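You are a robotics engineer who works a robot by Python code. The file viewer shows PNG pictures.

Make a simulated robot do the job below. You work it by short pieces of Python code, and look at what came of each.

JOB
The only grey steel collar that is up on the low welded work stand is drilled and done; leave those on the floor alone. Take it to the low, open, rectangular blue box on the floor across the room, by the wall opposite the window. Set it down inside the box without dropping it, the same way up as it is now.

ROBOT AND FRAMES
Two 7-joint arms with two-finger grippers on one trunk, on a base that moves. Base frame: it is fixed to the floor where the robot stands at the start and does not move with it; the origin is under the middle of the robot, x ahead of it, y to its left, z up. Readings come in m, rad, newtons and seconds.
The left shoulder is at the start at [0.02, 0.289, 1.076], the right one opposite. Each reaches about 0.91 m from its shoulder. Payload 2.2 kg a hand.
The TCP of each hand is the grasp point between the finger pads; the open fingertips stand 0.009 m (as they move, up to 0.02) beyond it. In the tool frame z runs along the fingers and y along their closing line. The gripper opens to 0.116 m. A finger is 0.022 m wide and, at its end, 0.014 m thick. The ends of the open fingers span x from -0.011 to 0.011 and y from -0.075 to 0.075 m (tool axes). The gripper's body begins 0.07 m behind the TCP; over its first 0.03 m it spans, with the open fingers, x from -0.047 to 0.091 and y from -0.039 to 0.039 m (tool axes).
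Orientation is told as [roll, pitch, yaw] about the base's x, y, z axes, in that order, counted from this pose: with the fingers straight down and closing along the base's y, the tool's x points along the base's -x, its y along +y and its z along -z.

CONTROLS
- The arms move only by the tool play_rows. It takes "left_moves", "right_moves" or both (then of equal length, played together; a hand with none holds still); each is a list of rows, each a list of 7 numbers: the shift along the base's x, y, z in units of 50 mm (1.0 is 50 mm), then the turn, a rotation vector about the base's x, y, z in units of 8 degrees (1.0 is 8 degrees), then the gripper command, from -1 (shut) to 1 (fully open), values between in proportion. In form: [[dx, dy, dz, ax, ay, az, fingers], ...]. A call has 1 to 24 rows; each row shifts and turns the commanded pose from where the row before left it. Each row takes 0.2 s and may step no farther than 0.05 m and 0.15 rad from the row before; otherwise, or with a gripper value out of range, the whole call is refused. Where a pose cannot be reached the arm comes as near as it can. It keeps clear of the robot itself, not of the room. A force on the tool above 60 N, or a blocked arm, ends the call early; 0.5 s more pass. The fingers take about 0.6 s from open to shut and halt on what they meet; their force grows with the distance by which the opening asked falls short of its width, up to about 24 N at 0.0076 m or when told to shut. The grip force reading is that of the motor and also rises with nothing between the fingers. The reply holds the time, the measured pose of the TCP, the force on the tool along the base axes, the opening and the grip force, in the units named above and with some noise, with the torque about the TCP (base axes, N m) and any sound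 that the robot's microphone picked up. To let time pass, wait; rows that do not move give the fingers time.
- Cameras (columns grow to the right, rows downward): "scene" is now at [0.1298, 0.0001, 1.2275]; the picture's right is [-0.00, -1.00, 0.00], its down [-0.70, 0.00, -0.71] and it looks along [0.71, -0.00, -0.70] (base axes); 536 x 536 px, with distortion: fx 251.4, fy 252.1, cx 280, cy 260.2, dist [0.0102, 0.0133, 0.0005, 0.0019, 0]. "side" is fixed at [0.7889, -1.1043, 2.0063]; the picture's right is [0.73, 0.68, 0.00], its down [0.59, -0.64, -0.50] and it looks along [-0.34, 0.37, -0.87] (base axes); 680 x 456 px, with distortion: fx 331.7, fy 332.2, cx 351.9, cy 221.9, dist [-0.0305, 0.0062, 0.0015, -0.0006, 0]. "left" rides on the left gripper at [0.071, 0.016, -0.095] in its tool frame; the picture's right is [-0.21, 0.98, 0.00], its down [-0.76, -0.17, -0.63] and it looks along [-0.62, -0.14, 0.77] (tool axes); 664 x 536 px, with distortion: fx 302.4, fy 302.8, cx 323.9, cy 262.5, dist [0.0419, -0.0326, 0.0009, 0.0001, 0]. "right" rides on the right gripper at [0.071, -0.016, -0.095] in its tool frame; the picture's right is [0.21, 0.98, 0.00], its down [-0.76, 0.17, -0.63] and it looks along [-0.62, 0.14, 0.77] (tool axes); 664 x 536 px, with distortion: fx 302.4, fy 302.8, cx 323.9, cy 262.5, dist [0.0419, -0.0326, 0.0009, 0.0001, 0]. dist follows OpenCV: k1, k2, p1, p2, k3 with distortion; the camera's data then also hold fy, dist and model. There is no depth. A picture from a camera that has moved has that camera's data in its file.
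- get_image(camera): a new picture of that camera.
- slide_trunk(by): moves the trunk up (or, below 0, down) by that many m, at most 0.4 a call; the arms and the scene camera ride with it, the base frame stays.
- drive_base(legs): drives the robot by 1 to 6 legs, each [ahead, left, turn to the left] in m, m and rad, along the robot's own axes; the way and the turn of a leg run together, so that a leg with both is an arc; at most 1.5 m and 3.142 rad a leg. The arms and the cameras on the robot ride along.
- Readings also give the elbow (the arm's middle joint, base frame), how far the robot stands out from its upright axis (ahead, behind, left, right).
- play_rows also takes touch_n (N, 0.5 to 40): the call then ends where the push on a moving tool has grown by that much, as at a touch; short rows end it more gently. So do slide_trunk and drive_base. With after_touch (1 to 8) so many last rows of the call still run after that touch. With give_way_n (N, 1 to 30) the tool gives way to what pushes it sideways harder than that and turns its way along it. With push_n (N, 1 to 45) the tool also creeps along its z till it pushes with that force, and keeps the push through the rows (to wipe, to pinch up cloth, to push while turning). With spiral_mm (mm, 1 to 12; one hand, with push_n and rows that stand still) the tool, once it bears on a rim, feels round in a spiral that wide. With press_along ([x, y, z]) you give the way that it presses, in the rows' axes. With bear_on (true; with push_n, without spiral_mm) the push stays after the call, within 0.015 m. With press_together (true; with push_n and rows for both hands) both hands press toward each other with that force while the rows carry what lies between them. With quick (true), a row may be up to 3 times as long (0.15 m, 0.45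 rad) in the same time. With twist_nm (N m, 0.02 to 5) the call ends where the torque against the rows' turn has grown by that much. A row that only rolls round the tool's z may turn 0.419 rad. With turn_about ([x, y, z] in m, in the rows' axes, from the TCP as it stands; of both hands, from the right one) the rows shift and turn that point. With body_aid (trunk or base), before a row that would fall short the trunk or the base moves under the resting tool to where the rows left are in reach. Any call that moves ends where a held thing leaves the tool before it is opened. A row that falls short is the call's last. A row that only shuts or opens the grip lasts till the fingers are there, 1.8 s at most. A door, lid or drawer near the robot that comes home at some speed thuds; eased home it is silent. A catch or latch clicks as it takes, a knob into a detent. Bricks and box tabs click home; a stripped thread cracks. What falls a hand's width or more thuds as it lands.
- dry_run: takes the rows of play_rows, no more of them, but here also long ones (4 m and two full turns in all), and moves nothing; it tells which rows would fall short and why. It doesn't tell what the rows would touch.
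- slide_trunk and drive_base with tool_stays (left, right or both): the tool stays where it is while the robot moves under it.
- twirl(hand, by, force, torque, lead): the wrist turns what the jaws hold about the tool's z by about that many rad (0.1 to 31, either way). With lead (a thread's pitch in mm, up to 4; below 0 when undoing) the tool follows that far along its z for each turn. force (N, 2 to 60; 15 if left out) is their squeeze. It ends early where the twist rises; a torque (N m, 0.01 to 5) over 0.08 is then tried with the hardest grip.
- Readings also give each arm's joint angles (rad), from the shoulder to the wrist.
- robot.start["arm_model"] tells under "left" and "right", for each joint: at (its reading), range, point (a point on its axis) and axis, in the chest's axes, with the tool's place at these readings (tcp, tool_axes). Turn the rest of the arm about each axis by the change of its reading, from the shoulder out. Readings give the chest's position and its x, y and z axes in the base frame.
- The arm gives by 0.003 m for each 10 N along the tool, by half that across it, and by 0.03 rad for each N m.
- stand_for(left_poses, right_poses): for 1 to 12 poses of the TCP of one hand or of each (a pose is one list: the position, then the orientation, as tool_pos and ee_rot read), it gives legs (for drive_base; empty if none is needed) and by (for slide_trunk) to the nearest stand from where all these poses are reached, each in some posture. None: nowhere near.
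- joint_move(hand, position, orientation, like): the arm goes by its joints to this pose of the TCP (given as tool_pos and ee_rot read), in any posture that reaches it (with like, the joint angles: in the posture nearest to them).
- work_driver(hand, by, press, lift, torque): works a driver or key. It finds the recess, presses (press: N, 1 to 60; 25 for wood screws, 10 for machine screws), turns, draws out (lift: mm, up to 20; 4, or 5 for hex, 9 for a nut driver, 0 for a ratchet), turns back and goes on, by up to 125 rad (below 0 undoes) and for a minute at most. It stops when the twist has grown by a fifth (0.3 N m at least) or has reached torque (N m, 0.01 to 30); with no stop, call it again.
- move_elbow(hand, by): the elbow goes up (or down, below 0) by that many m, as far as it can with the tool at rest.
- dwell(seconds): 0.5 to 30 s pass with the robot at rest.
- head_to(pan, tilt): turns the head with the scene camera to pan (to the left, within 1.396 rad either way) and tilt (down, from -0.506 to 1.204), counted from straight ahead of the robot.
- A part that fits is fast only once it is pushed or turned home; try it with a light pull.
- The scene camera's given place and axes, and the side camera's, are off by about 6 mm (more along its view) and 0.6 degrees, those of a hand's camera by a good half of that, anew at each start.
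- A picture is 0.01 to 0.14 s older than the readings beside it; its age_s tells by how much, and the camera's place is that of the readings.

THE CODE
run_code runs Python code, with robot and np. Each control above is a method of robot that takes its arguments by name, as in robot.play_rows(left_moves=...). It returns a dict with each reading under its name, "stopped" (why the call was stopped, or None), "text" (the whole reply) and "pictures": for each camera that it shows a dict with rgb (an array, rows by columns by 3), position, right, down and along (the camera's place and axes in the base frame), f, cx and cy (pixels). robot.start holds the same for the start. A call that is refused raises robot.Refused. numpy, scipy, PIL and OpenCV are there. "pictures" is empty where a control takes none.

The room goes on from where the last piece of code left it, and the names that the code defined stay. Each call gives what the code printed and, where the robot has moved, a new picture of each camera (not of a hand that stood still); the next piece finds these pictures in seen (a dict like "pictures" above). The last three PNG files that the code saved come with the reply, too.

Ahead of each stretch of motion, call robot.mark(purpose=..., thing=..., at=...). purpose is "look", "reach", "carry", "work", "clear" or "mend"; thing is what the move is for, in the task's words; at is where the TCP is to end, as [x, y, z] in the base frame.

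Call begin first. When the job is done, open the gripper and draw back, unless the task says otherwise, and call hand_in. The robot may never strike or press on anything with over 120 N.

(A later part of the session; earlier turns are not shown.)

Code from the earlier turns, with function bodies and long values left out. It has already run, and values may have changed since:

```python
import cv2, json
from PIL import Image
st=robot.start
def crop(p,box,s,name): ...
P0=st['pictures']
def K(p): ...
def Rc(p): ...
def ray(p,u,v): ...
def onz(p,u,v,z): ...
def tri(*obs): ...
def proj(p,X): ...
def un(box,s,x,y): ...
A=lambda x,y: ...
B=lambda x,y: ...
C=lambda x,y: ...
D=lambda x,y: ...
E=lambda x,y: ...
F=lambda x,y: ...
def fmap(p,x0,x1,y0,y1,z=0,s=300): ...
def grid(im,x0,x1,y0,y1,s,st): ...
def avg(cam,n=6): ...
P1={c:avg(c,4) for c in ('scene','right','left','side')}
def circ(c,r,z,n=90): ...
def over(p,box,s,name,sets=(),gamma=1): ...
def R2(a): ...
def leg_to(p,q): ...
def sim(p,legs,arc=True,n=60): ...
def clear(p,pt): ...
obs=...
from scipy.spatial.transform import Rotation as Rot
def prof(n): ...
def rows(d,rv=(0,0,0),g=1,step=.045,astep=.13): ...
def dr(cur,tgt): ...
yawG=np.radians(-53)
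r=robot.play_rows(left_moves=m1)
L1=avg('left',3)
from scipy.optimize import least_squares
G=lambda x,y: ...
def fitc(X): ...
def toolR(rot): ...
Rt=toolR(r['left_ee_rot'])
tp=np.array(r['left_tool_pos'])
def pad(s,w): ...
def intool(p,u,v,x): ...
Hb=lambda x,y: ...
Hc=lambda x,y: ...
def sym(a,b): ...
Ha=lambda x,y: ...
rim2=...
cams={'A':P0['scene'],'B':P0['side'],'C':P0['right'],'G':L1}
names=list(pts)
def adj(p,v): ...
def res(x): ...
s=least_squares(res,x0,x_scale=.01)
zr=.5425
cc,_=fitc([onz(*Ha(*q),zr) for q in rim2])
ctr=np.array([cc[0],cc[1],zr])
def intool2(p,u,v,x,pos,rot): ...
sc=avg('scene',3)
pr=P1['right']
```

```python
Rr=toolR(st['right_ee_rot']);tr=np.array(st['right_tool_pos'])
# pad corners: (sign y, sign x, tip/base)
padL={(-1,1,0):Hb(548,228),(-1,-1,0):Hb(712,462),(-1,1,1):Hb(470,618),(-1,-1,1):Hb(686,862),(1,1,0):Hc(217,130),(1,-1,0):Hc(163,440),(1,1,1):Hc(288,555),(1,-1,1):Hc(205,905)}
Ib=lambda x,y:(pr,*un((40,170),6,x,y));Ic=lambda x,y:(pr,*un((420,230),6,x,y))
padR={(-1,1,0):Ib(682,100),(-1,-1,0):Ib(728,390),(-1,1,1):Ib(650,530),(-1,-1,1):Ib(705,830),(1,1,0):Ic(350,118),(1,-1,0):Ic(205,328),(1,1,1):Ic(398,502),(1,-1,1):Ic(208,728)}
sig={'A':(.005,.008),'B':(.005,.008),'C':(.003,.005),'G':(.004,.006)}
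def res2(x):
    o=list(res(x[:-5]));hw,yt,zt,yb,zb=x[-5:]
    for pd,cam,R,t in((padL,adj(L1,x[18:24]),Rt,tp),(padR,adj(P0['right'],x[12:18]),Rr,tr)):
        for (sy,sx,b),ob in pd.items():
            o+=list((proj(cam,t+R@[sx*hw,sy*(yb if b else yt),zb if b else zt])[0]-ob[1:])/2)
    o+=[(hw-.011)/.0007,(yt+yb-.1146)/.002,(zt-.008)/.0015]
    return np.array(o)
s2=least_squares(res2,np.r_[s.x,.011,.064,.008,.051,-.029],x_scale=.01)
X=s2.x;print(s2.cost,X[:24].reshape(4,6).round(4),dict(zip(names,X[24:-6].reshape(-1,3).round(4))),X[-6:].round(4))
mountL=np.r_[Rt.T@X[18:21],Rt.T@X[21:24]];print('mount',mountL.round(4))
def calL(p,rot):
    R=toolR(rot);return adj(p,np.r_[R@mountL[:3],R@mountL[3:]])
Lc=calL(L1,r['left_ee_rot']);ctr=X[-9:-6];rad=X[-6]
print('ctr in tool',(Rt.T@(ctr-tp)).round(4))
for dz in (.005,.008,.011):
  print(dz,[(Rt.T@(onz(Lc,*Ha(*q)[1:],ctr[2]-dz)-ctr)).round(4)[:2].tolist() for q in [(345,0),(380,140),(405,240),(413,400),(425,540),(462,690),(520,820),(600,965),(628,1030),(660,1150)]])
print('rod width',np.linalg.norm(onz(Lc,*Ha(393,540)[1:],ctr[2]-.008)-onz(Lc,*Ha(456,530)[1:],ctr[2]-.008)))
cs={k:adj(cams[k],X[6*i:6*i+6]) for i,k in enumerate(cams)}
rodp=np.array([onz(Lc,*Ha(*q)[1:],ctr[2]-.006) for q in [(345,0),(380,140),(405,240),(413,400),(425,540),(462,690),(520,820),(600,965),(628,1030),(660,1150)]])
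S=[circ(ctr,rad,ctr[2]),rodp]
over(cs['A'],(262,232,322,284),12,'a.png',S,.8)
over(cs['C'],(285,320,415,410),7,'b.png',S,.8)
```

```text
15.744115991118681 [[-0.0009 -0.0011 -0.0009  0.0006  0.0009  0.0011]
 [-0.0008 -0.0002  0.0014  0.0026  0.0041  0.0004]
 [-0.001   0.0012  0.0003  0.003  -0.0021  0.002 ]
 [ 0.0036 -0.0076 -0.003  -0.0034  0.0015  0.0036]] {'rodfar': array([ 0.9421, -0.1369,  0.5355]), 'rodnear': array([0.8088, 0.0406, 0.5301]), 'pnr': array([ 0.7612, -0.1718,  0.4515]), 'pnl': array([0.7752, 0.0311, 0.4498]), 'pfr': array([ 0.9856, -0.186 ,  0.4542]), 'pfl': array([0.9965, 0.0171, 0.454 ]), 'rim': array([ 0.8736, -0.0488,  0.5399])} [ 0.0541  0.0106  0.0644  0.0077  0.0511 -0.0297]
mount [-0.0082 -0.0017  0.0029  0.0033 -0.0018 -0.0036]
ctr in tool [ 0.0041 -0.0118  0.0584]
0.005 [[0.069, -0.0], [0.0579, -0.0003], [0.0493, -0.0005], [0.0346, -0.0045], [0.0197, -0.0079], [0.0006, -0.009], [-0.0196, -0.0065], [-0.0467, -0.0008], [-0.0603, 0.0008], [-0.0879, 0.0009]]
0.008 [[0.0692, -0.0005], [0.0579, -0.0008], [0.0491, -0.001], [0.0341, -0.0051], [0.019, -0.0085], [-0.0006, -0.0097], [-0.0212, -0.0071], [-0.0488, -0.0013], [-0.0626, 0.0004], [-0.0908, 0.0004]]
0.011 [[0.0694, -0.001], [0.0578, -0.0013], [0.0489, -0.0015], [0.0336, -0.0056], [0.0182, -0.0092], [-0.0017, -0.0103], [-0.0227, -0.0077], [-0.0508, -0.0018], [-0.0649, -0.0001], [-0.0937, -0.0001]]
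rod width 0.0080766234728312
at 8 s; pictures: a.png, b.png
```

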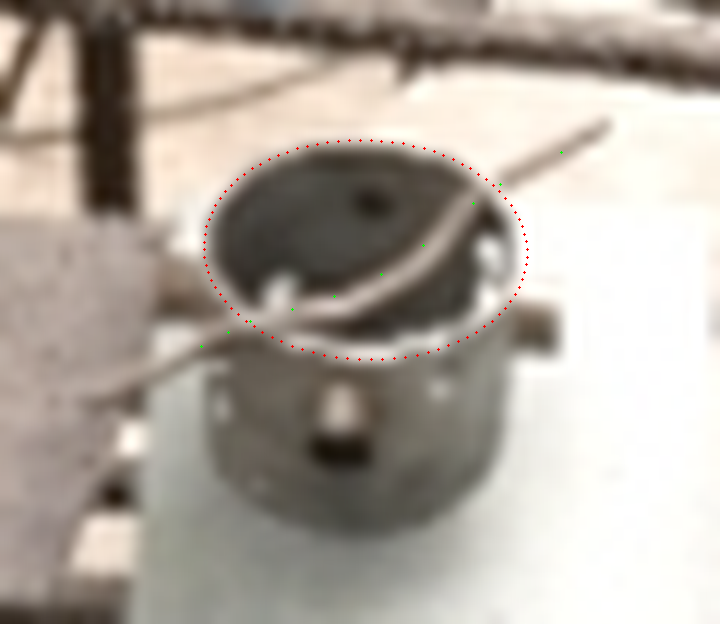

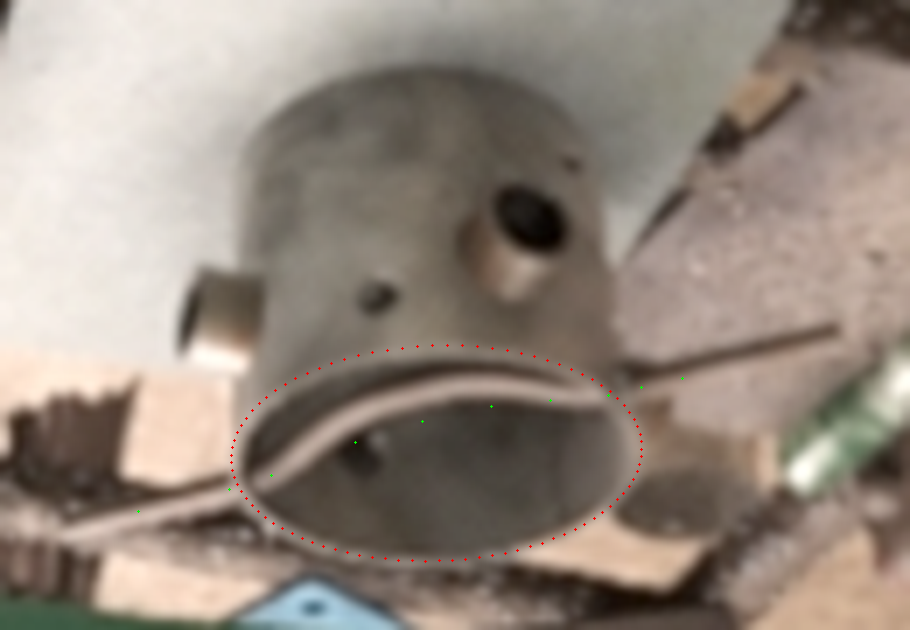

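```python
cur={'C':[un((285,320),9,*q) for q in [(330,620),(385,580),(450,535),(520,508),(610,494),(690,505),(760,513)]],
'A':[un((262,232),16,*q) for q in [(630,265),(595,305),(560,345),(510,380),(455,408),(400,413)]],
'B':[un((480,222),16,*q) for q in [(455,290),(443,335),(437,400),(440,455),(460,500),(485,540)]]}
def dpoly(p,pl):
    pl=np.array(pl);return min(np.linalg.norm(p-(a+np.clip((p-a)@(b-a)/((b-a)@(b-a)),0,1)*(b-a))) for a,b in zip(pl,pl[1:]))
for q in [(413,400),(425,540),(440,620),(462,690),(520,820)]:
    out=[]
    for k in cur:
        dz=min(np.arange(0,.04,.0005),key=lambda dz:dpoly(proj(cs[k],onz(Lc,*Ha(*q)[1:],ctr[2]-dz))[0],cur[k]))
        out.append((k,(Rt.T@(onz(Lc,*Ha(*q)[1:],ctr[2]-dz)-ctr)).round(4).tolist()))
    print(out)
```

```text
[('C', [0.0342, -0.005, 0.0077]), ('A', [0.0343, -0.0049, 0.0072]), ('B', [0.0345, -0.0046, 0.0057])]
[('C', [0.0181, -0.0093, 0.0116]), ('A', [0.0183, -0.0091, 0.0106]), ('B', [0.0191, -0.0084, 0.0076])]
[('C', [0.0076, -0.0107, 0.0126]), ('A', [0.0084, -0.0102, 0.0101]), ('B', [0.0086, -0.01, 0.0096])]
[('C', [-0.0027, -0.0109, 0.0135]), ('A', [-0.0014, -0.0101, 0.01]), ('B', [-0.0019, -0.0104, 0.0115])]
[('C', [-0.0232, -0.0079, 0.0119]), ('A', [-0.0217, -0.0073, 0.0089]), ('B', [-0.0235, -0.008, 0.0124])]
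at 8 s; pictures: none, as the robot has not moved
```

```python
RG=toolR([0,0,yawG])
grasp=ctr+RG@np.array([0.001,0.020,0.016]);print(grasp)
robot.mark(purpose='reach',thing='grey steel collar on the work stand',at=grasp.tolist())
d=grasp+[0,0,.042]-np.array(r['left_tool_pos'])
r=robot.play_rows(left_moves=rows(d,dr(r['left_ee_rot'],[0,0,yawG]),g=.48,step=.011));print(r['text'])
L2=calL(avg('left',2),r['left_ee_rot']);Rt2=toolR(r['left_ee_rot']);tp2=np.array(r['left_tool_pos'])
print(Rt2.T@(ctr-tp2))
over(L2,(100,40,600,440),3,'a.png',[circ(ctr,rad,ctr[2]),np.array([tp2+Rt2@[x,s*r['left_width']/2,z] for x in(-.0106,.0106) for s in(-1,1) for z in np.arange(-.02,.062,.004)])],.8)
```

```text
[ 0.88893757 -0.03593483  0.52386809]
clock: 10.1
left_tool_pos: [0.885, -0.0372, 0.5669]
left_ee_rot: [-0.003, -0.004, -0.929]
left_wrist_force: [-0.7, 0.1, 1.0]
left_wrist_torque: [0.02, -0.02, 0.02]
left_width: 0.0843
left_grasp_force: 0.1
left_joint angles: [1.62, 1.312, 0.328, 1.147, -0.744, -0.56, -0.81]
left_elbow: [0.6791, -0.0323, 1.0511]
right_tool_pos: [0.3283, -0.8438, 0.7372]
right_ee_rot: [-0.001, 0.002, -0.767]
right_wrist_force: [0.2, -1.0, -0.7]
right_wrist_torque: [-0.01, -0.02, -0.02]
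right_width: 0.1144
right_grasp_force: 0.0
right_joint angles: [2.217, -0.188, 0.133, 1.967, 0.038, -0.236, 0.192]
right_elbow: [0.2317, -0.7888, 1.266]
left joints allow a turn about the tool's z of: [2.269, -4.887]
trunk travel left (down, up): [-0.22, 0.27]
robot x, y, heading: [0.1461, -0.4086, -0.768]
stands out: [0.483, 0.305, 0.837, 0.352]
chest position: [0.1529, -0.4064, 1.0753]
chest axes: [[0.7207, -0.6933, -0.0033], [0.6933, 0.7207, -0.004], [0.0052, 0.0006, 1.0]]
head pan, tilt: [-0.002, 0.771]
[-0.00231509 -0.01600322  0.02708951]
at 10 s; pictures: scene, left, side, a.png
```

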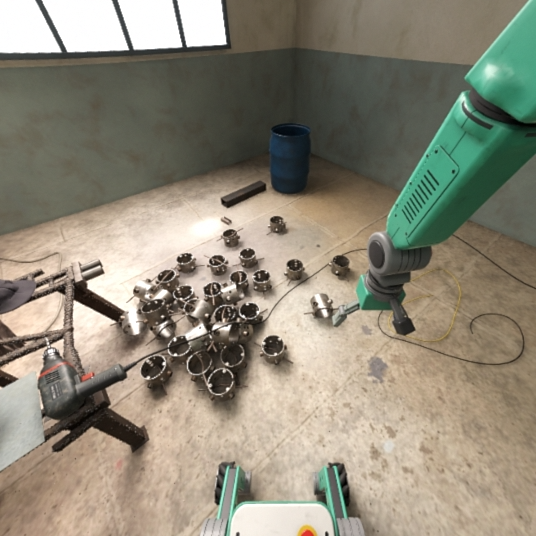

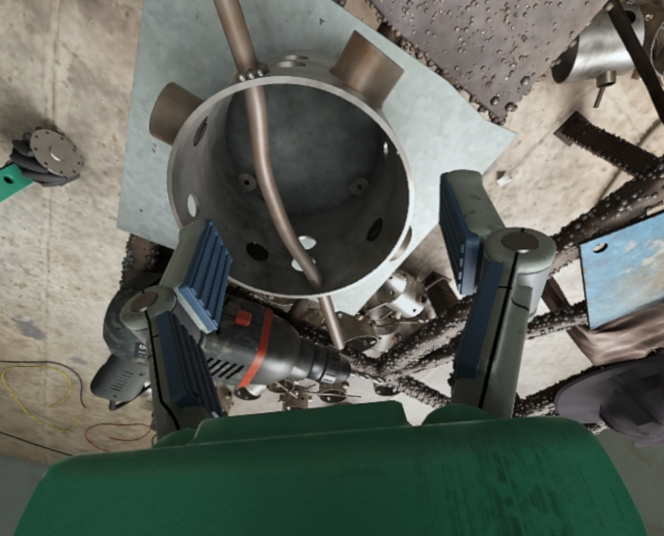

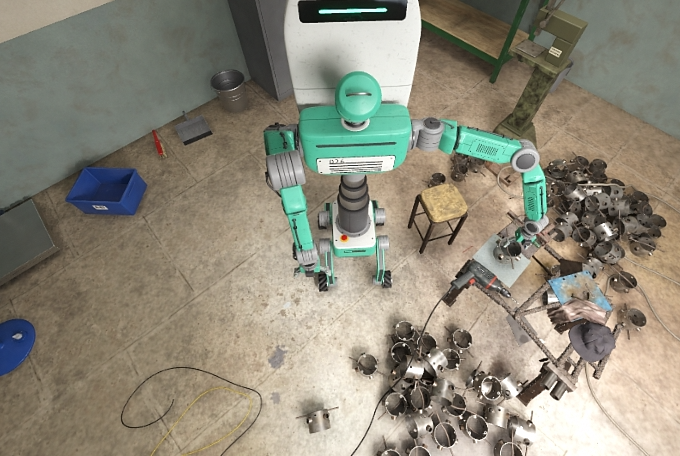

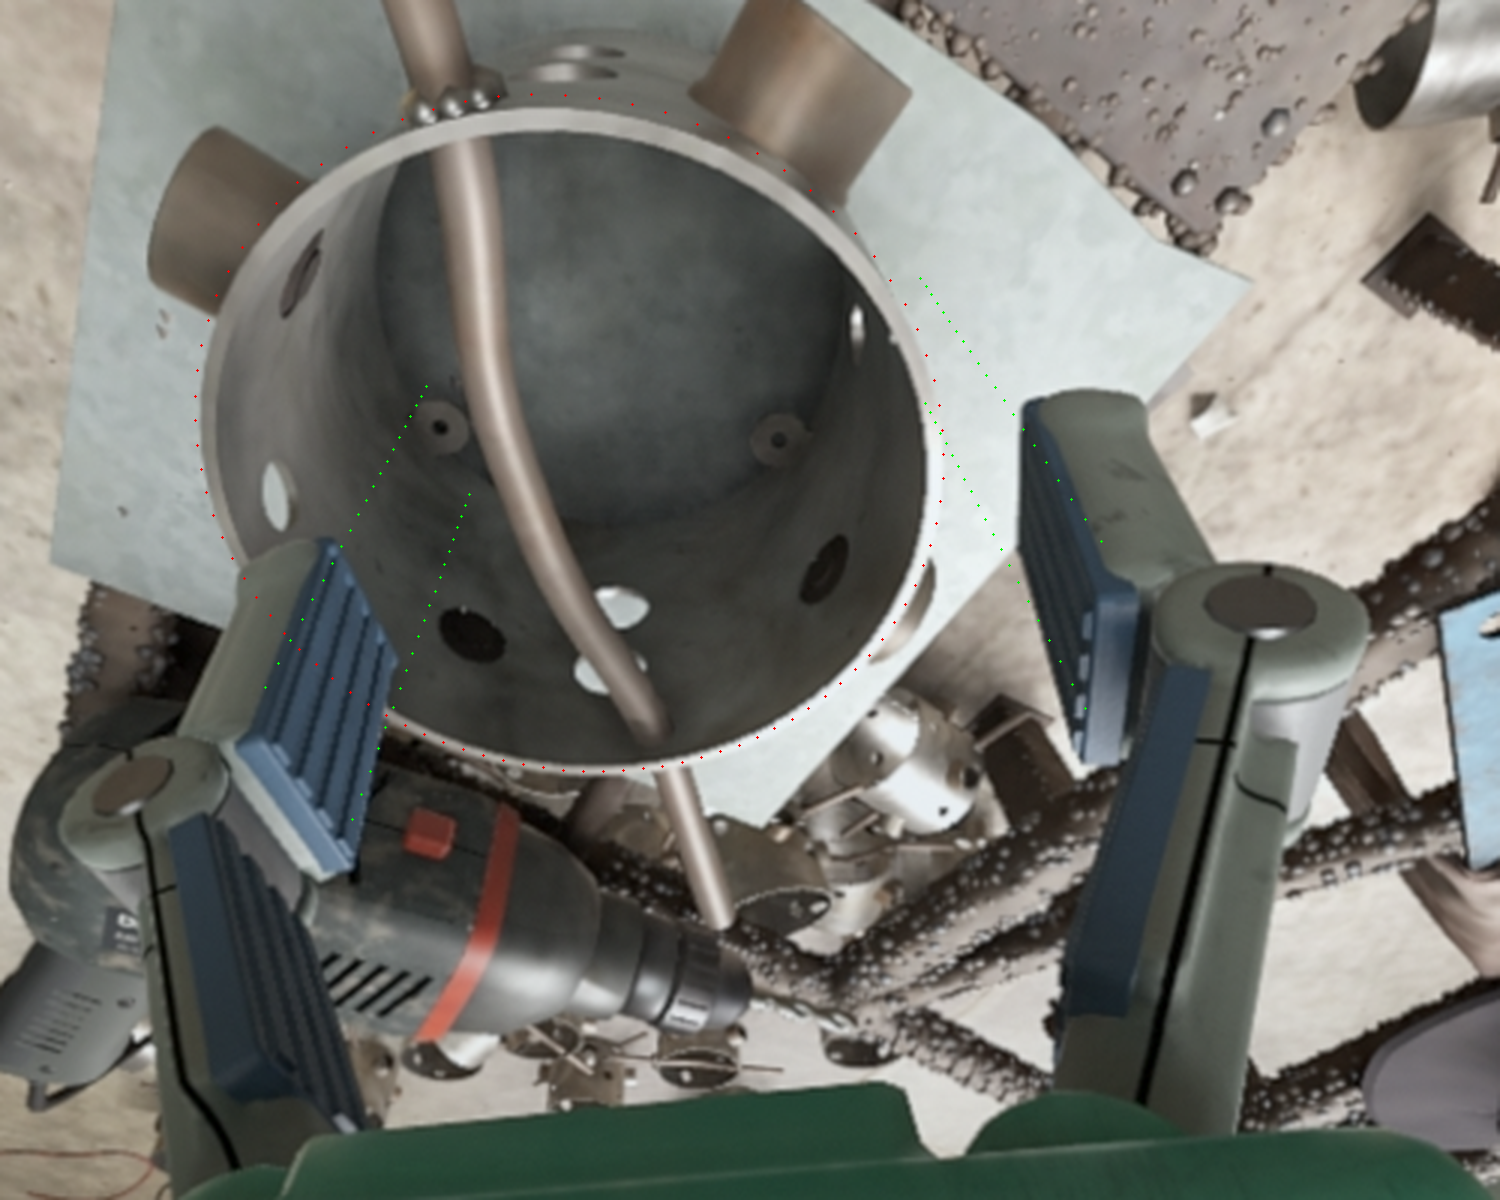

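```python
Ja=lambda x,y:un((100,40),3,x,y)
rim3=[(201,410),(215,315),(265,230),(340,162),(440,118),(550,107),(660,120),(760,160),(840,225),(900,310),(935,400),(942,480),(925,570),(870,655),(790,720),(700,760),(600,772),(480,757),(400,722),(215,505)]
for z in (.536,.538,.540):print(z,fitc([onz(L2,*Ja(*q),z) for q in rim3]),fitc([onz(Lc,*Ha(*q)[1:],z) for q in rim2]))
v,_=fitc([onz(L2,*Ja(*q),.5385) for q in rim3]);ctr2=np.array([v[0],v[1],.5385])
grasp=ctr2+RG@np.array([0.001,0.020,0.016]);print(grasp)
d=grasp-tp2;print(d)
assert np.hypot(*d[:2])<.007
robot.mark(purpose='reach',thing='grey steel collar on the work stand',at=grasp.tolist())
mv=[[*(d[:2]*a/.05),d[2]*b/.05,0,0,0,.48] for a,b in zip((.5,.4,.1,0,0),(.15,.25,.25,.22,.13))]
r=robot.play_rows(left_moves=np.array(mv).tolist(),touch_n=6);print(r['text'])
```

```text
0.536 (array([ 0.87462262, -0.05155849,  0.05559563]), np.float64(0.00048212288469409725)) (array([ 0.87398217, -0.05041372,  0.055521  ]), np.float64(0.0005537438752941659))
0.538 (array([ 0.87435277, -0.05038474,  0.05469615]), np.float64(0.00047432263219497617)) (array([ 0.87377332, -0.04957806,  0.05480107]), np.float64(0.0005465636653494629))
0.54 (array([ 0.87408292, -0.049211  ,  0.05379667]), np.float64(0.000466522379690526)) (array([ 0.87356448, -0.04874239,  0.05408115]), np.float64(0.00053938345542099))
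[ 0.8896562  -0.03725637  0.5225    ]
[ 4.65620018e-03 -5.63715698e-05 -4.44000000e-02]
clock: 12.4
left_tool_pos: [0.8904, -0.0381, 0.5238]
left_ee_rot: [-0.004, -0.004, -0.931]
left_wrist_force: [-0.1, -0.9, 0.4]
left_wrist_torque: [0.02, -0.02, 0.01]
left_width: 0.0843
left_grasp_force: 0.1
left_joint angles: [1.272, 1.21, 0.536, 0.969, -0.492, -0.546, -0.988]
left_elbow: [0.6855, -0.0638, 1.0069]
right_tool_pos: [0.3284, -0.8438, 0.7372]
right_ee_rot: [-0.001, 0.002, -0.767]
right_wrist_force: [-0.2, 0.0, 0.1]
right_wrist_torque: [-0.01, -0.01, 0.0]
right_width: 0.1144
right_grasp_force: 0.1
right_joint angles: [2.217, -0.188, 0.133, 1.967, 0.038, -0.234, 0.192]
right_elbow: [0.2329, -0.7872, 1.2687]
left joints allow a turn about the tool's z of: [2.094, -4.712]
trunk travel left (down, up): [-0.22, 0.27]
robot x, y, heading: [0.1461, -0.4086, -0.768]
stands out: [0.483, 0.305, 0.841, 0.352]
chest position: [0.1529, -0.4064, 1.0753]
chest axes: [[0.7207, -0.6933, -0.0034], [0.6932, 0.7207, -0.004], [0.0052, 0.0005, 1.0]]
head pan, tilt: [-0.002, 0.771]
at 12 s; pictures: scene, left, side
```

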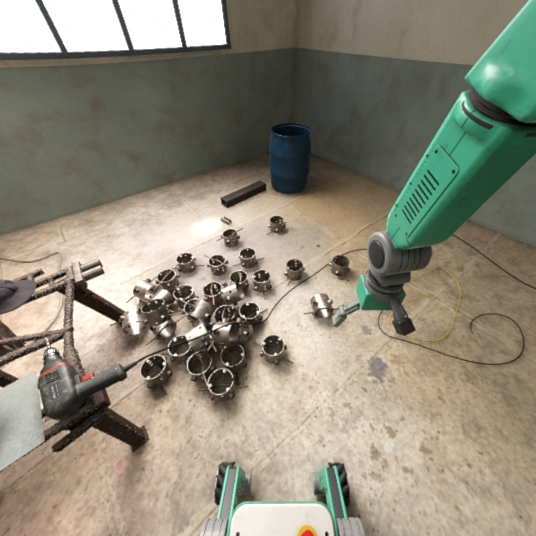

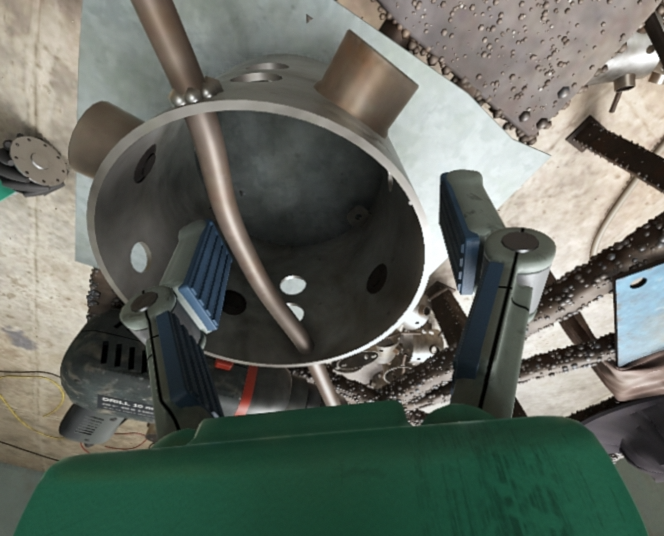

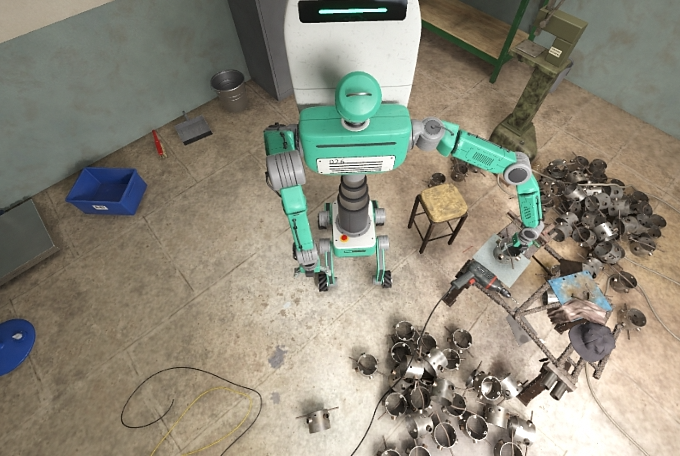

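```python
r=robot.play_rows(left_moves=[[0,0,0,0,0,0,-.1],[0,0,0,0,0,0,-.1]]);print(r['text'])
```

```text
clock: 13.6
left_tool_pos: [0.8906, -0.0377, 0.524]
left_ee_rot: [-0.005, -0.003, -0.932]
left_wrist_force: [2.0, 0.2, 0.1]
left_mean force: [0.16, 0.3, 0.2]
left_wrist_torque: [-0.05, 0.07, 0.0]
left_width: 0.0678
left_grasp_force: 23.5
left_joint angles: [1.269, 1.21, 0.539, 0.965, -0.489, -0.552, -0.991]
left_elbow: [0.6859, -0.0612, 1.0107]
right_tool_pos: [0.3284, -0.8437, 0.7373]
right_ee_rot: [-0.001, 0.002, -0.767]
right_wrist_force: [0.3, 0.1, -0.4]
right_mean force: [0.01, -0.28, -0.17]
right_wrist_torque: [-0.02, -0.02, -0.02]
right_width: 0.1144
right_grasp_force: 0.0
right_joint angles: [2.217, -0.188, 0.133, 1.967, 0.038, -0.234, 0.192]
right_elbow: [0.2329, -0.7872, 1.2687]
left joints allow a turn about the tool's z of: [2.094, -4.712]
trunk travel left (down, up): [-0.22, 0.27]
robot x, y, heading: [0.1461, -0.4086, -0.768]
stands out: [0.483, 0.305, 0.842, 0.352]
chest position: [0.153, -0.4064, 1.0753]
chest axes: [[0.7207, -0.6933, -0.0034], [0.6933, 0.7207, -0.004], [0.0052, 0.0006, 1.0]]
head pan, tilt: [-0.002, 0.771]
at 14 s; pictures: scene, left, side
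```

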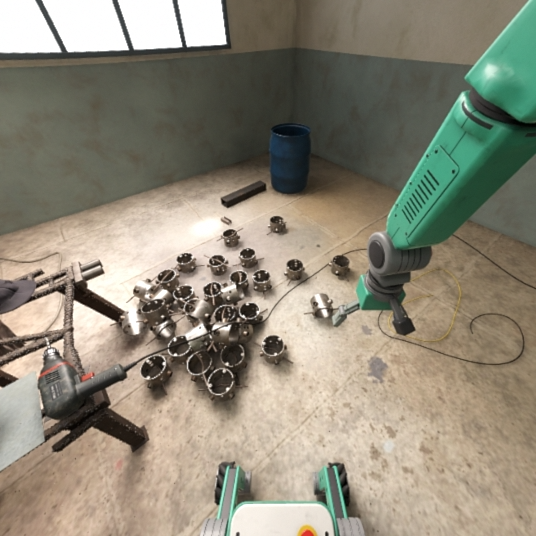

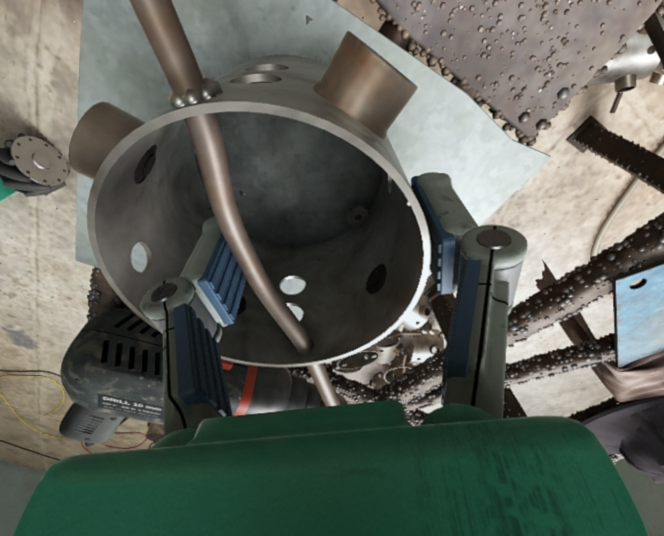

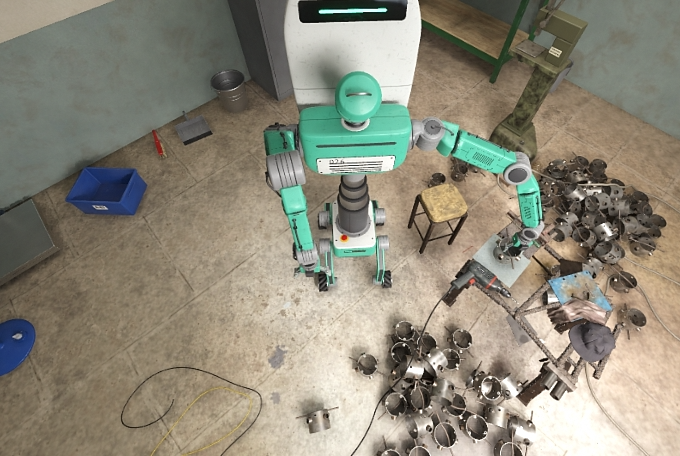

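```python
Lgrip=seen['left'];rgrip=r
robot.mark(purpose='carry',thing='grey steel collar',at=[0.8906,-0.0377,0.584])
r=robot.play_rows(left_moves=[[0,0,z,0,0,0,-1] for z in (.06,.12,.2,.28,.28,.18,.08)]);print(r['text'])
```

```text
clock: 15.5
left_tool_pos: [0.8911, -0.0388, 0.5837]
left_ee_rot: [-0.001, -0.003, -0.932]
left_wrist_force: [0.2, 0.8, -5.9]
left_wrist_torque: [0.06, -0.09, -0.02]
left_width: 0.0678
left_grasp_force: 23.5
left_joint angles: [1.696, 1.333, 0.307, 1.159, -0.813, -0.6, -0.771]
left_elbow: [0.6764, -0.0285, 1.0636]
right_tool_pos: [0.3286, -0.8435, 0.7375]
right_ee_rot: [-0.001, 0.002, -0.767]
right_wrist_force: [0.0, 0.6, -0.2]
right_wrist_torque: [0.0, 0.0, -0.01]
right_width: 0.1144
right_grasp_force: 0.0
right_joint angles: [2.213, -0.187, 0.131, 1.967, 0.038, -0.232, 0.192]
right_elbow: [0.2304, -0.7901, 1.2659]
left joints allow a turn about the tool's z of: [2.269, -4.712]
trunk travel left (down, up): [-0.22, 0.27]
robot x, y, heading: [0.1461, -0.4086, -0.768]
stands out: [0.482, 0.305, 0.839, 0.351]
chest position: [0.1549, -0.407, 1.0775]
chest axes: [[0.7207, -0.6933, -0.0034], [0.6932, 0.7207, -0.005], [0.0059, 0.0013, 1.0]]
head pan, tilt: [-0.002, 0.771]
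at 15 s; pictures: scene, left, side
```

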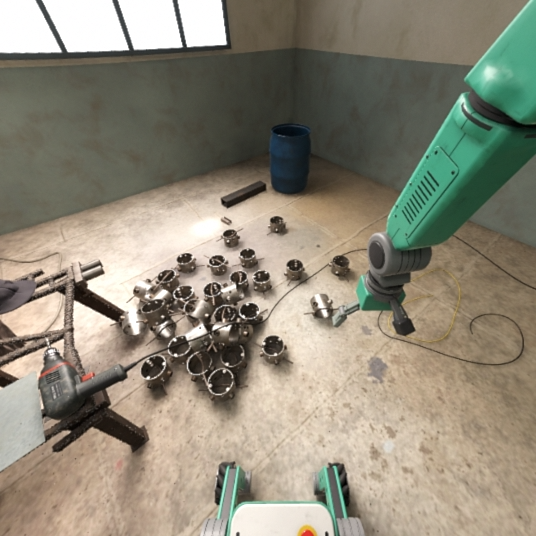

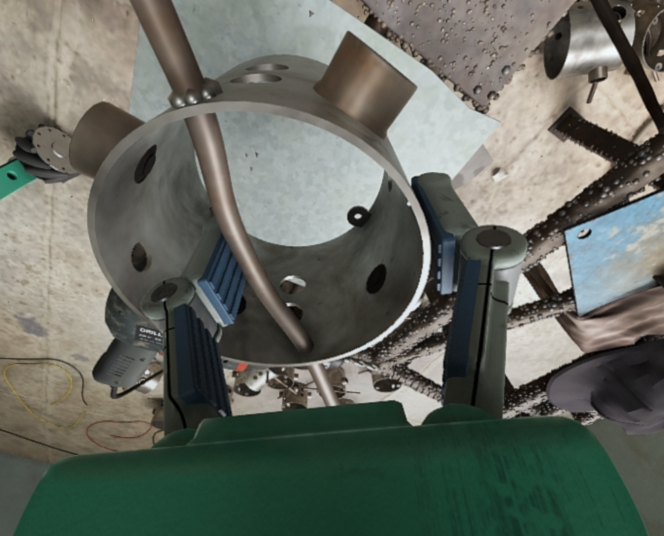

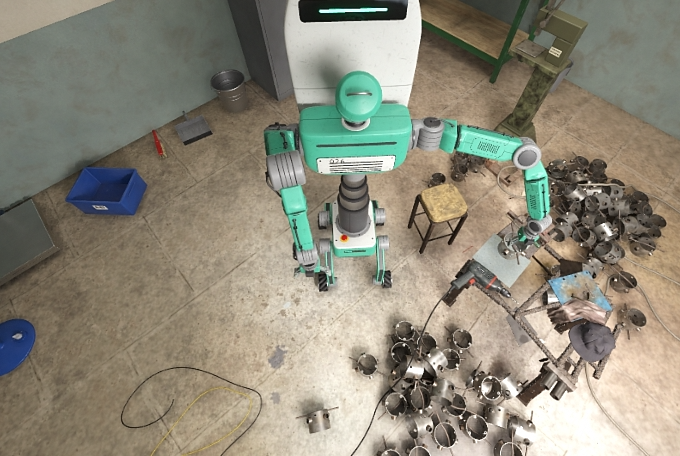

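```python
sb=cs['B']
top_px=[(328,503),(603,517),(682,345),(425,335)];bot_px=[(428,568),(668,575),(737,425)]
sg=np.array([(-1,-1),(1,-1),(1,1),(-1,1)])
def boxpts(v):
    cx,cy,a,L,Wd,H,l,w=v
    T=np.c_[(sg*[L/2,Wd/2])@R2(a).T+[cx,cy],np.full(4,H)];Bt=np.c_[(sg*[l/2,w/2])@R2(a).T+[cx,cy],np.zeros(4)];return T,Bt
def rb(v):
    T,Bt=boxpts(v);return np.r_[(proj(sb,T)-[D(*q)[1:] for q in top_px]).ravel(),(proj(sb,Bt[:3])-[D(*q)[1:] for q in bot_px]).ravel()]
bx=least_squares(rb,[-1.41,-1.28,.68,.39,.29,.17,.36,.26]);print(bx.x.round(3),bx.fun.round(1));bx=bx.x
pose=np.array(r['robot x, y, heading'])
def w_of(pose,q): return pose[:2]+R2(pose[2])@np.array(q)
for q in [(.18,.54),(.24,.54),(.24,.58),(.28,.56),(.30,.58)]:
    o=robot.stand_for(left_poses=[[*w_of(pose,q),.07,0,0,pose[2]+np.radians(84)]]);print(q,o['text'].replace('\n',' '))
carry=np.r_[w_of(pose,(.24,.52)),.68]
yawC=pose[2]+np.radians(84)
d=carry-np.array(r['left_tool_pos']);rv=dr(r['left_ee_rot'],[0,0,yawC])
n=16;t=np.linspace(0,1,n+1);sm=lambda u:(lambda u:u*u*(3-2*u))(np.clip(u,0,1))
wz=np.diff(sm(t/.5));wxy=np.diff(sm((t-.08)/.92));wr=np.r_[0,prof(n-1)]
m2=[[d[0]*a/.05,d[1]*a/.05,d[2]*b/.05,*(np.degrees(rv*c)/8),-1] for a,b,c in zip(wxy,wz,wr)];m2=np.array(m2).tolist()
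print(carry,np.abs(m2).max(0));print(robot.dry_run(left_moves=m2)['text'])
```

```text
[-1.434 -1.279  0.696  0.39   0.292  0.176  0.364  0.271] [-0.1  0.3 -0.3 -0.4  0.3 -0.   0.1  0.3  0.1 -0.3  0.1  0.3 -0.  -0.1]
(0.18, 0.54) legs: [[0.15, 0.15, 0.0]] by: -0.2
(0.24, 0.54) legs: [[0.15, 0.15, 0.0]] by: -0.2
(0.24, 0.58) legs: [[0.15, 0.15, 0.0]] by: -0.2
(0.28, 0.56) legs: [[0.15, 0.15, 0.0]] by: -0.2
(0.3, 0.58) legs: [[0.15, 0.15, 0.0]] by: -0.2
[ 0.67997533 -0.20129074  0.68      ] [4.29463626e-01 3.30533924e-01 3.53601563e-01 8.16227402e-04
 1.73958507e-03 8.84436632e-01 1.00000000e+00]
every row is in reach
at 15 s; pictures: scene, side
```

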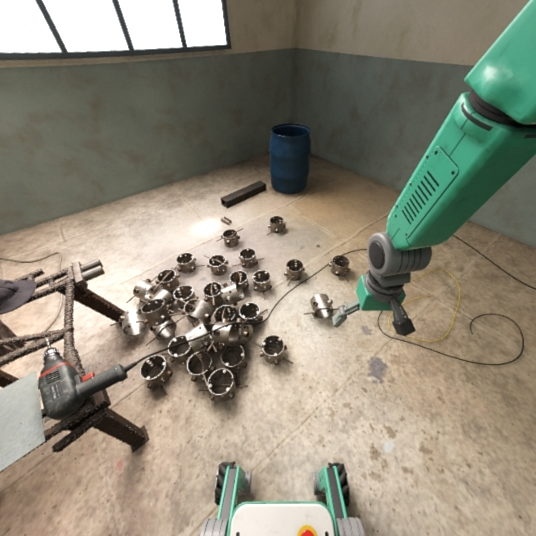

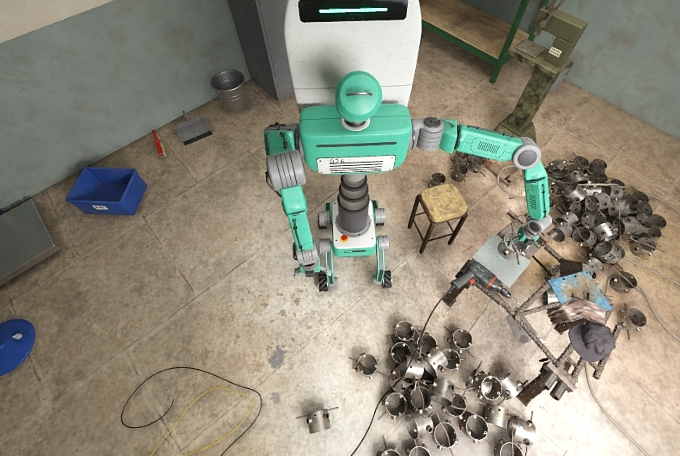

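```python
am=st['arm_model']['left']
def fk(q,full=False):
    R=np.eye(3);t=np.zeros(3);P=[]
    for i in range(7):
        p=np.array(am['point'][i]);P.append(R@p+t)
        Ri=Rot.from_rotvec(np.array(am['axis'][i])*(q[i]-am['at'][i])).as_matrix()
        t=t+R@(p-Ri@p);R=R@Ri
    return R@am['tcp']+t,R@np.array(am['tool_axes']).T,np.array(P)
for q4 in (.035,.1,.2,.3,.4,.5,.6,.7,.8,.9):
    q=list(am['at']);q[3]=q4;P=fk(q)[2];print(q4,np.linalg.norm(P[5]-P[1]).round(4),end='; ')
print()
for q in [(0.02,.45),(0.02,.5),(0.02,.55),(0.02,.6),(.1,.5),(.15,.45),(.15,.5),(.2,.48),(.25,.48),(.3,.48)]:
    o=robot.stand_for(left_poses=[[*w_of(pose,q),.095,0,0,pose[2]+np.radians(40)]]);print(q,o['text'].replace('\n',' '))
for q,z in [((.24,.52),.29),((.28,.56),.29),((.24,.52),.27),((.24,.52),.075),((.15,.52),.075)]:
    d=np.r_[w_of(pose,q),.68]-np.array(r['left_tool_pos'])
    print(q,z,robot.dry_run(left_moves=[[*map(float,d/.05),*map(float,np.degrees(rv)/8),-1],[0,0,(z-.68)/.05,0,0,0,-1]])['text'])
```

```text
0.035 0.7011; 0.1 0.7024; 0.2 0.7029; 0.3 0.7016; 0.4 0.6986; 0.5 0.6938; 0.6 0.6874; 0.7 0.6792; 0.8 0.6693; 0.9 0.6577; 
(0.02, 0.45) legs: [[0.0, 0.075, 0.0]] by: -0.2
(0.02, 0.5) legs: [[0.0, 0.15, 0.0]] by: -0.2
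(0.02, 0.55) legs: [[0.0, 0.15, 0.0]] by: -0.2
(0.02, 0.6) legs: [[0.0, 0.15, 0.0]] by: -0.2
(0.1, 0.5) legs: [[0.0, 0.15, 0.0]] by: -0.2
(0.15, 0.45) legs: [[0.075, 0.075, 0.0]] by: -0.2
(0.15, 0.5) legs: [[0.15, 0.15, 0.0]] by: -0.2
(0.2, 0.48) legs: [[0.15, 0.15, 0.0]] by: -0.2
(0.25, 0.48) legs: [[0.15, 0.15, 0.0]] by: -0.2
(0.3, 0.48) legs: [[0.15, 0.15, 0.0]] by: -0.2
(0.24, 0.52) 0.29 every row is in reach
(0.28, 0.56) 0.29 every row is in reach
(0.24, 0.52) 0.27 every row is in reach
(0.24, 0.52) 0.075 left hand would fall short: row 2 (row 2: the arm is stretched; short by 0.159 m and 0.0 rad; the last pose is in reach with the trunk moved by -0.2 m; with body_aid the robot looks for a place from which the rows are in reach)
(0.15, 0.52) 0.075 left hand would fall short: row 2 (row 2: the arm is stretched; short by 0.136 m and 0.0 rad; the last pose is in reach with the trunk moved by -0.2 m; with body_aid the robot looks for a place from which the rows are in reach)
at 15 s; pictures: scene, side
```

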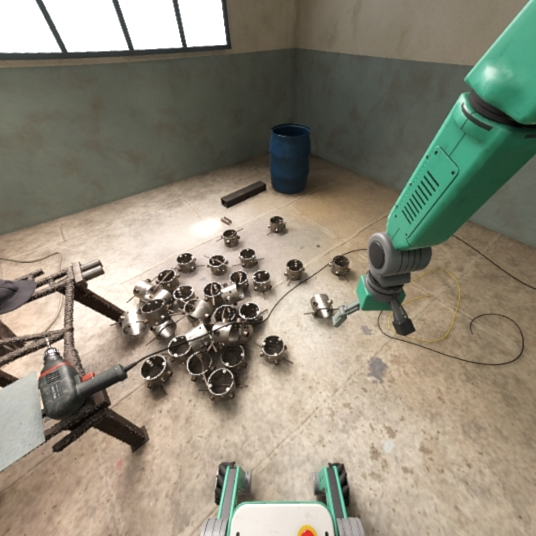

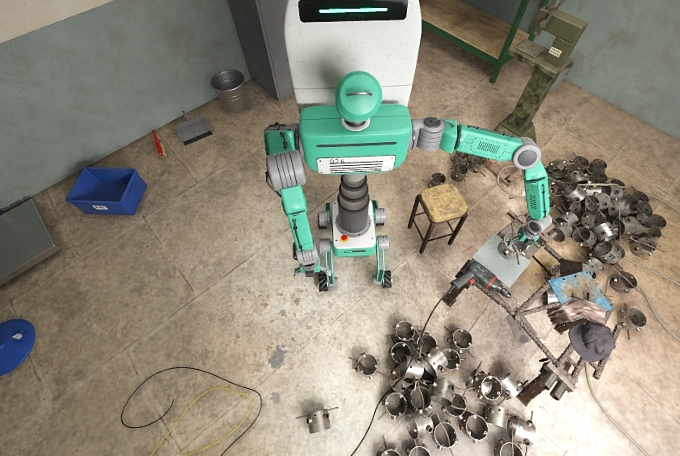

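```python
robot.mark(purpose='carry',thing='grey steel collar',at=carry.tolist())
r=robot.play_rows(left_moves=m2);print(r['text'])
pose=np.array(r['robot x, y, heading'])
hF=bx[2]+np.pi-np.radians(84)-2*np.pi
rel=R2(-pose[2])@(np.array(r['left_tool_pos'][:2])-pose[:2]);print(rel)
tcpB=bx[:2]+(toolR([0,0,bx[2]+np.pi])@[0,.015,0])[:2]
fin=np.r_[tcpB-R2(hF)@(rel+[0,.03]),hF];print(tcpB,fin)
W=[pose,(-0.25,-0.80,np.radians(-158)),fin]
legs=[leg_to(a,b) for a,b in zip(W,W[1:])];print(legs)
T=sim(pose,legs);print({k:round(min(clear(p,v) for p in T),3) for k,v in obs.items()})
im=grid(fmap(sb,-2.2,1.5,-2.2,1.2),-2.2,1.5,-2.2,1.2,300,.5)
px=lambda p:(int((1.2-p[1])*300),int((1.5-p[0])*300))
for p in T[::12]:
    cv2.polylines(im,[np.array([px(w_of(p,q)) for q in sg*[.278,.24]])],True,(255,255,0),1)
for p in T: cv2.circle(im,px(w_of(p,rel)),2,(255,0,0),-1);cv2.circle(im,px(w_of(p,(.434,-.19))),2,(0,255,0),-1)
cv2.polylines(im,[np.array([px(q) for q in boxpts(bx)[0]])],True,(255,0,255),1)
Image.fromarray(im).save('a.png')
```

```text
clock: 20.0
left_tool_pos: [0.6806, -0.2008, 0.6787]
left_ee_rot: [0.005, -0.003, 0.704]
left_wrist_force: [0.4, 0.5, -5.1]
left_wrist_torque: [0.1, 0.08, 0.0]
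left_width: 0.0671
left_grasp_force: 23.7
left_joint angles: [2.231, 0.641, -0.482, 2.234, -0.246, 0.155, 0.934]
left_elbow: [0.6917, -0.2158, 1.231]
right_tool_pos: [0.3286, -0.8437, 0.7372]
right_ee_rot: [-0.001, 0.002, -0.767]
right_wrist_force: [0.3, -1.1, -0.2]
right_wrist_torque: [-0.01, 0.04, 0.0]
right_width: 0.1144
right_grasp_force: 0.2
right_joint angles: [2.218, -0.19, 0.134, 1.969, 0.038, -0.234, 0.195]
right_elbow: [0.2291, -0.7879, 1.2656]
left joints allow a turn about the tool's z of: [5.585, -3.84]
trunk travel left (down, up): [-0.22, 0.27]
robot x, y, heading: [0.1461, -0.4086, -0.768]
stands out: [0.483, 0.305, 0.599, 0.352]
chest position: [0.1534, -0.4081, 1.0746]
chest axes: [[0.7207, -0.6933, -0.004], [0.6933, 0.7207, -0.0034], [0.0052, -0.0004, 1.0]]
head pan, tilt: [-0.002, 0.771]
[0.2401084  0.52078695]
[-1.42470904 -1.29001384] [-0.86887738 -1.06182647 -3.91173753]
[[0.5454094744547116, -0.37261653464092503, -1.9896202181510405], [0.5893006797219552, 0.3974080234605331, -1.1541173156055908]]
{'stool1': np.float64(0.15), 'stool2': np.float64(0.203), 'stool12': np.float64(0.18), 'col1': np.float64(0.165), 'col2': np.float64(0.15), 'col3': np.float64(0.181), 'colL': np.float64(0.423), 'colL2': np.float64(0.416)}
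at 20 s; pictures: scene, left, side, a.png
```

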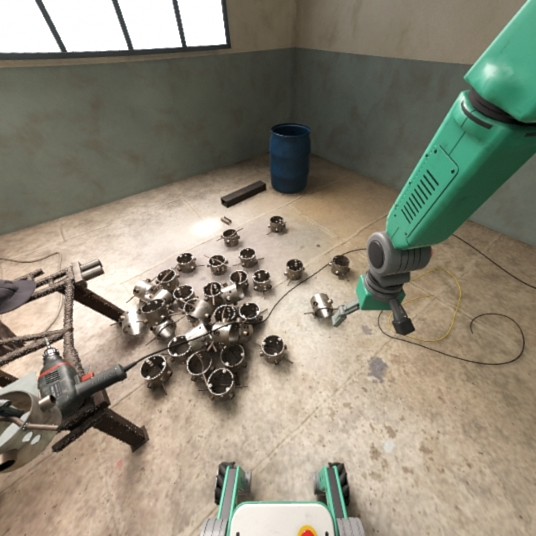

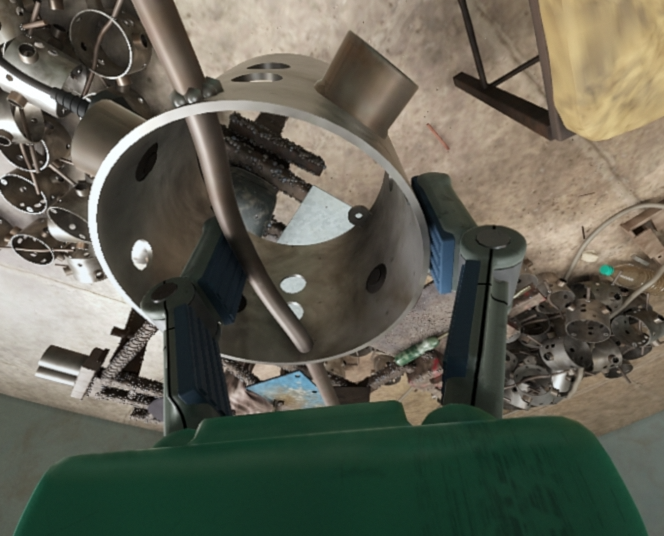

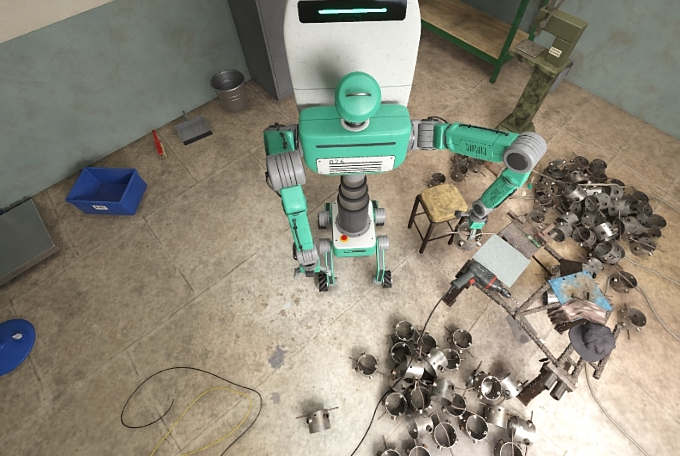

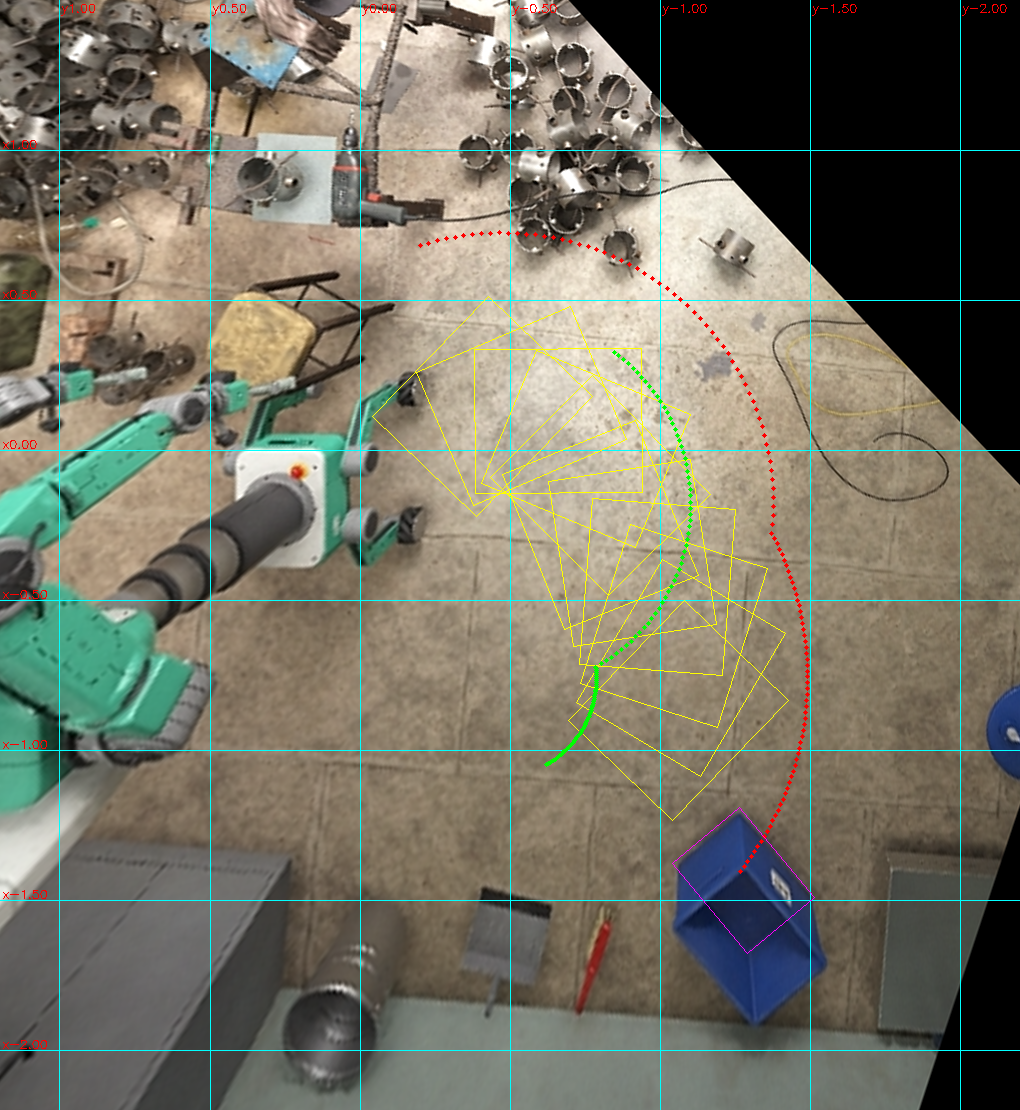

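```python
robot.mark(purpose='carry',thing='grey steel collar to the blue box',at=[*map(float,tcpB),.076])
r=robot.drive_base(legs=legs[:1]);print(r['text'])
S3=avg('scene',3)
T_,B_=boxpts(bx);u=proj(S3,T_).mean(0).astype(int);bS=(u[0]-70,u[1]-55,u[0]+70,u[1]+65);print(bS)
over(S3,bS,7,'a.png',[T_,B_],.7)
```

```text
clock: 25.2
left_tool_pos: [-0.2294, -1.4013, 0.6787]
left_ee_rot: [0.006, -0.001, -1.224]
left_wrist_force: [0.5, 0.1, -5.1]
left_wrist_torque: [0.01, -0.07, 0.02]
left_width: 0.0671
left_grasp_force: 24.5
left_joint angles: [2.229, 0.642, -0.482, 2.232, -0.246, 0.157, 0.932]
left_elbow: [-0.2503, -1.408, 1.2254]
right_tool_pos: [-0.7106, -0.8457, 0.7376]
right_ee_rot: [-0.001, 0.0, -2.693]
right_wrist_force: [-1.3, 0.8, 0.4]
right_wrist_torque: [0.0, -0.02, -0.02]
right_width: 0.1144
right_grasp_force: 0.1
right_joint angles: [2.22, -0.194, 0.134, 1.969, 0.038, -0.236, 0.195]
right_elbow: [-0.6237, -0.7756, 1.2659]
trunk travel left (down, up): [-0.22, 0.27]
robot x, y, heading: [-0.2414, -0.8281, -2.688]
stands out: [0.483, 0.309, 0.599, 0.353]
chest position: [-0.2413, -0.8346, 1.0753]
chest axes: [[-0.9014, -0.4331, -0.0041], [0.4331, -0.9013, -0.0033], [-0.0023, -0.0047, 1.0]]
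head pan, tilt: [-0.002, 0.771]
cut short: leg 1
(np.int64(228), np.int64(198), np.int64(368), np.int64(318))
at 25 s; pictures: scene, right, left, side, a.png
```

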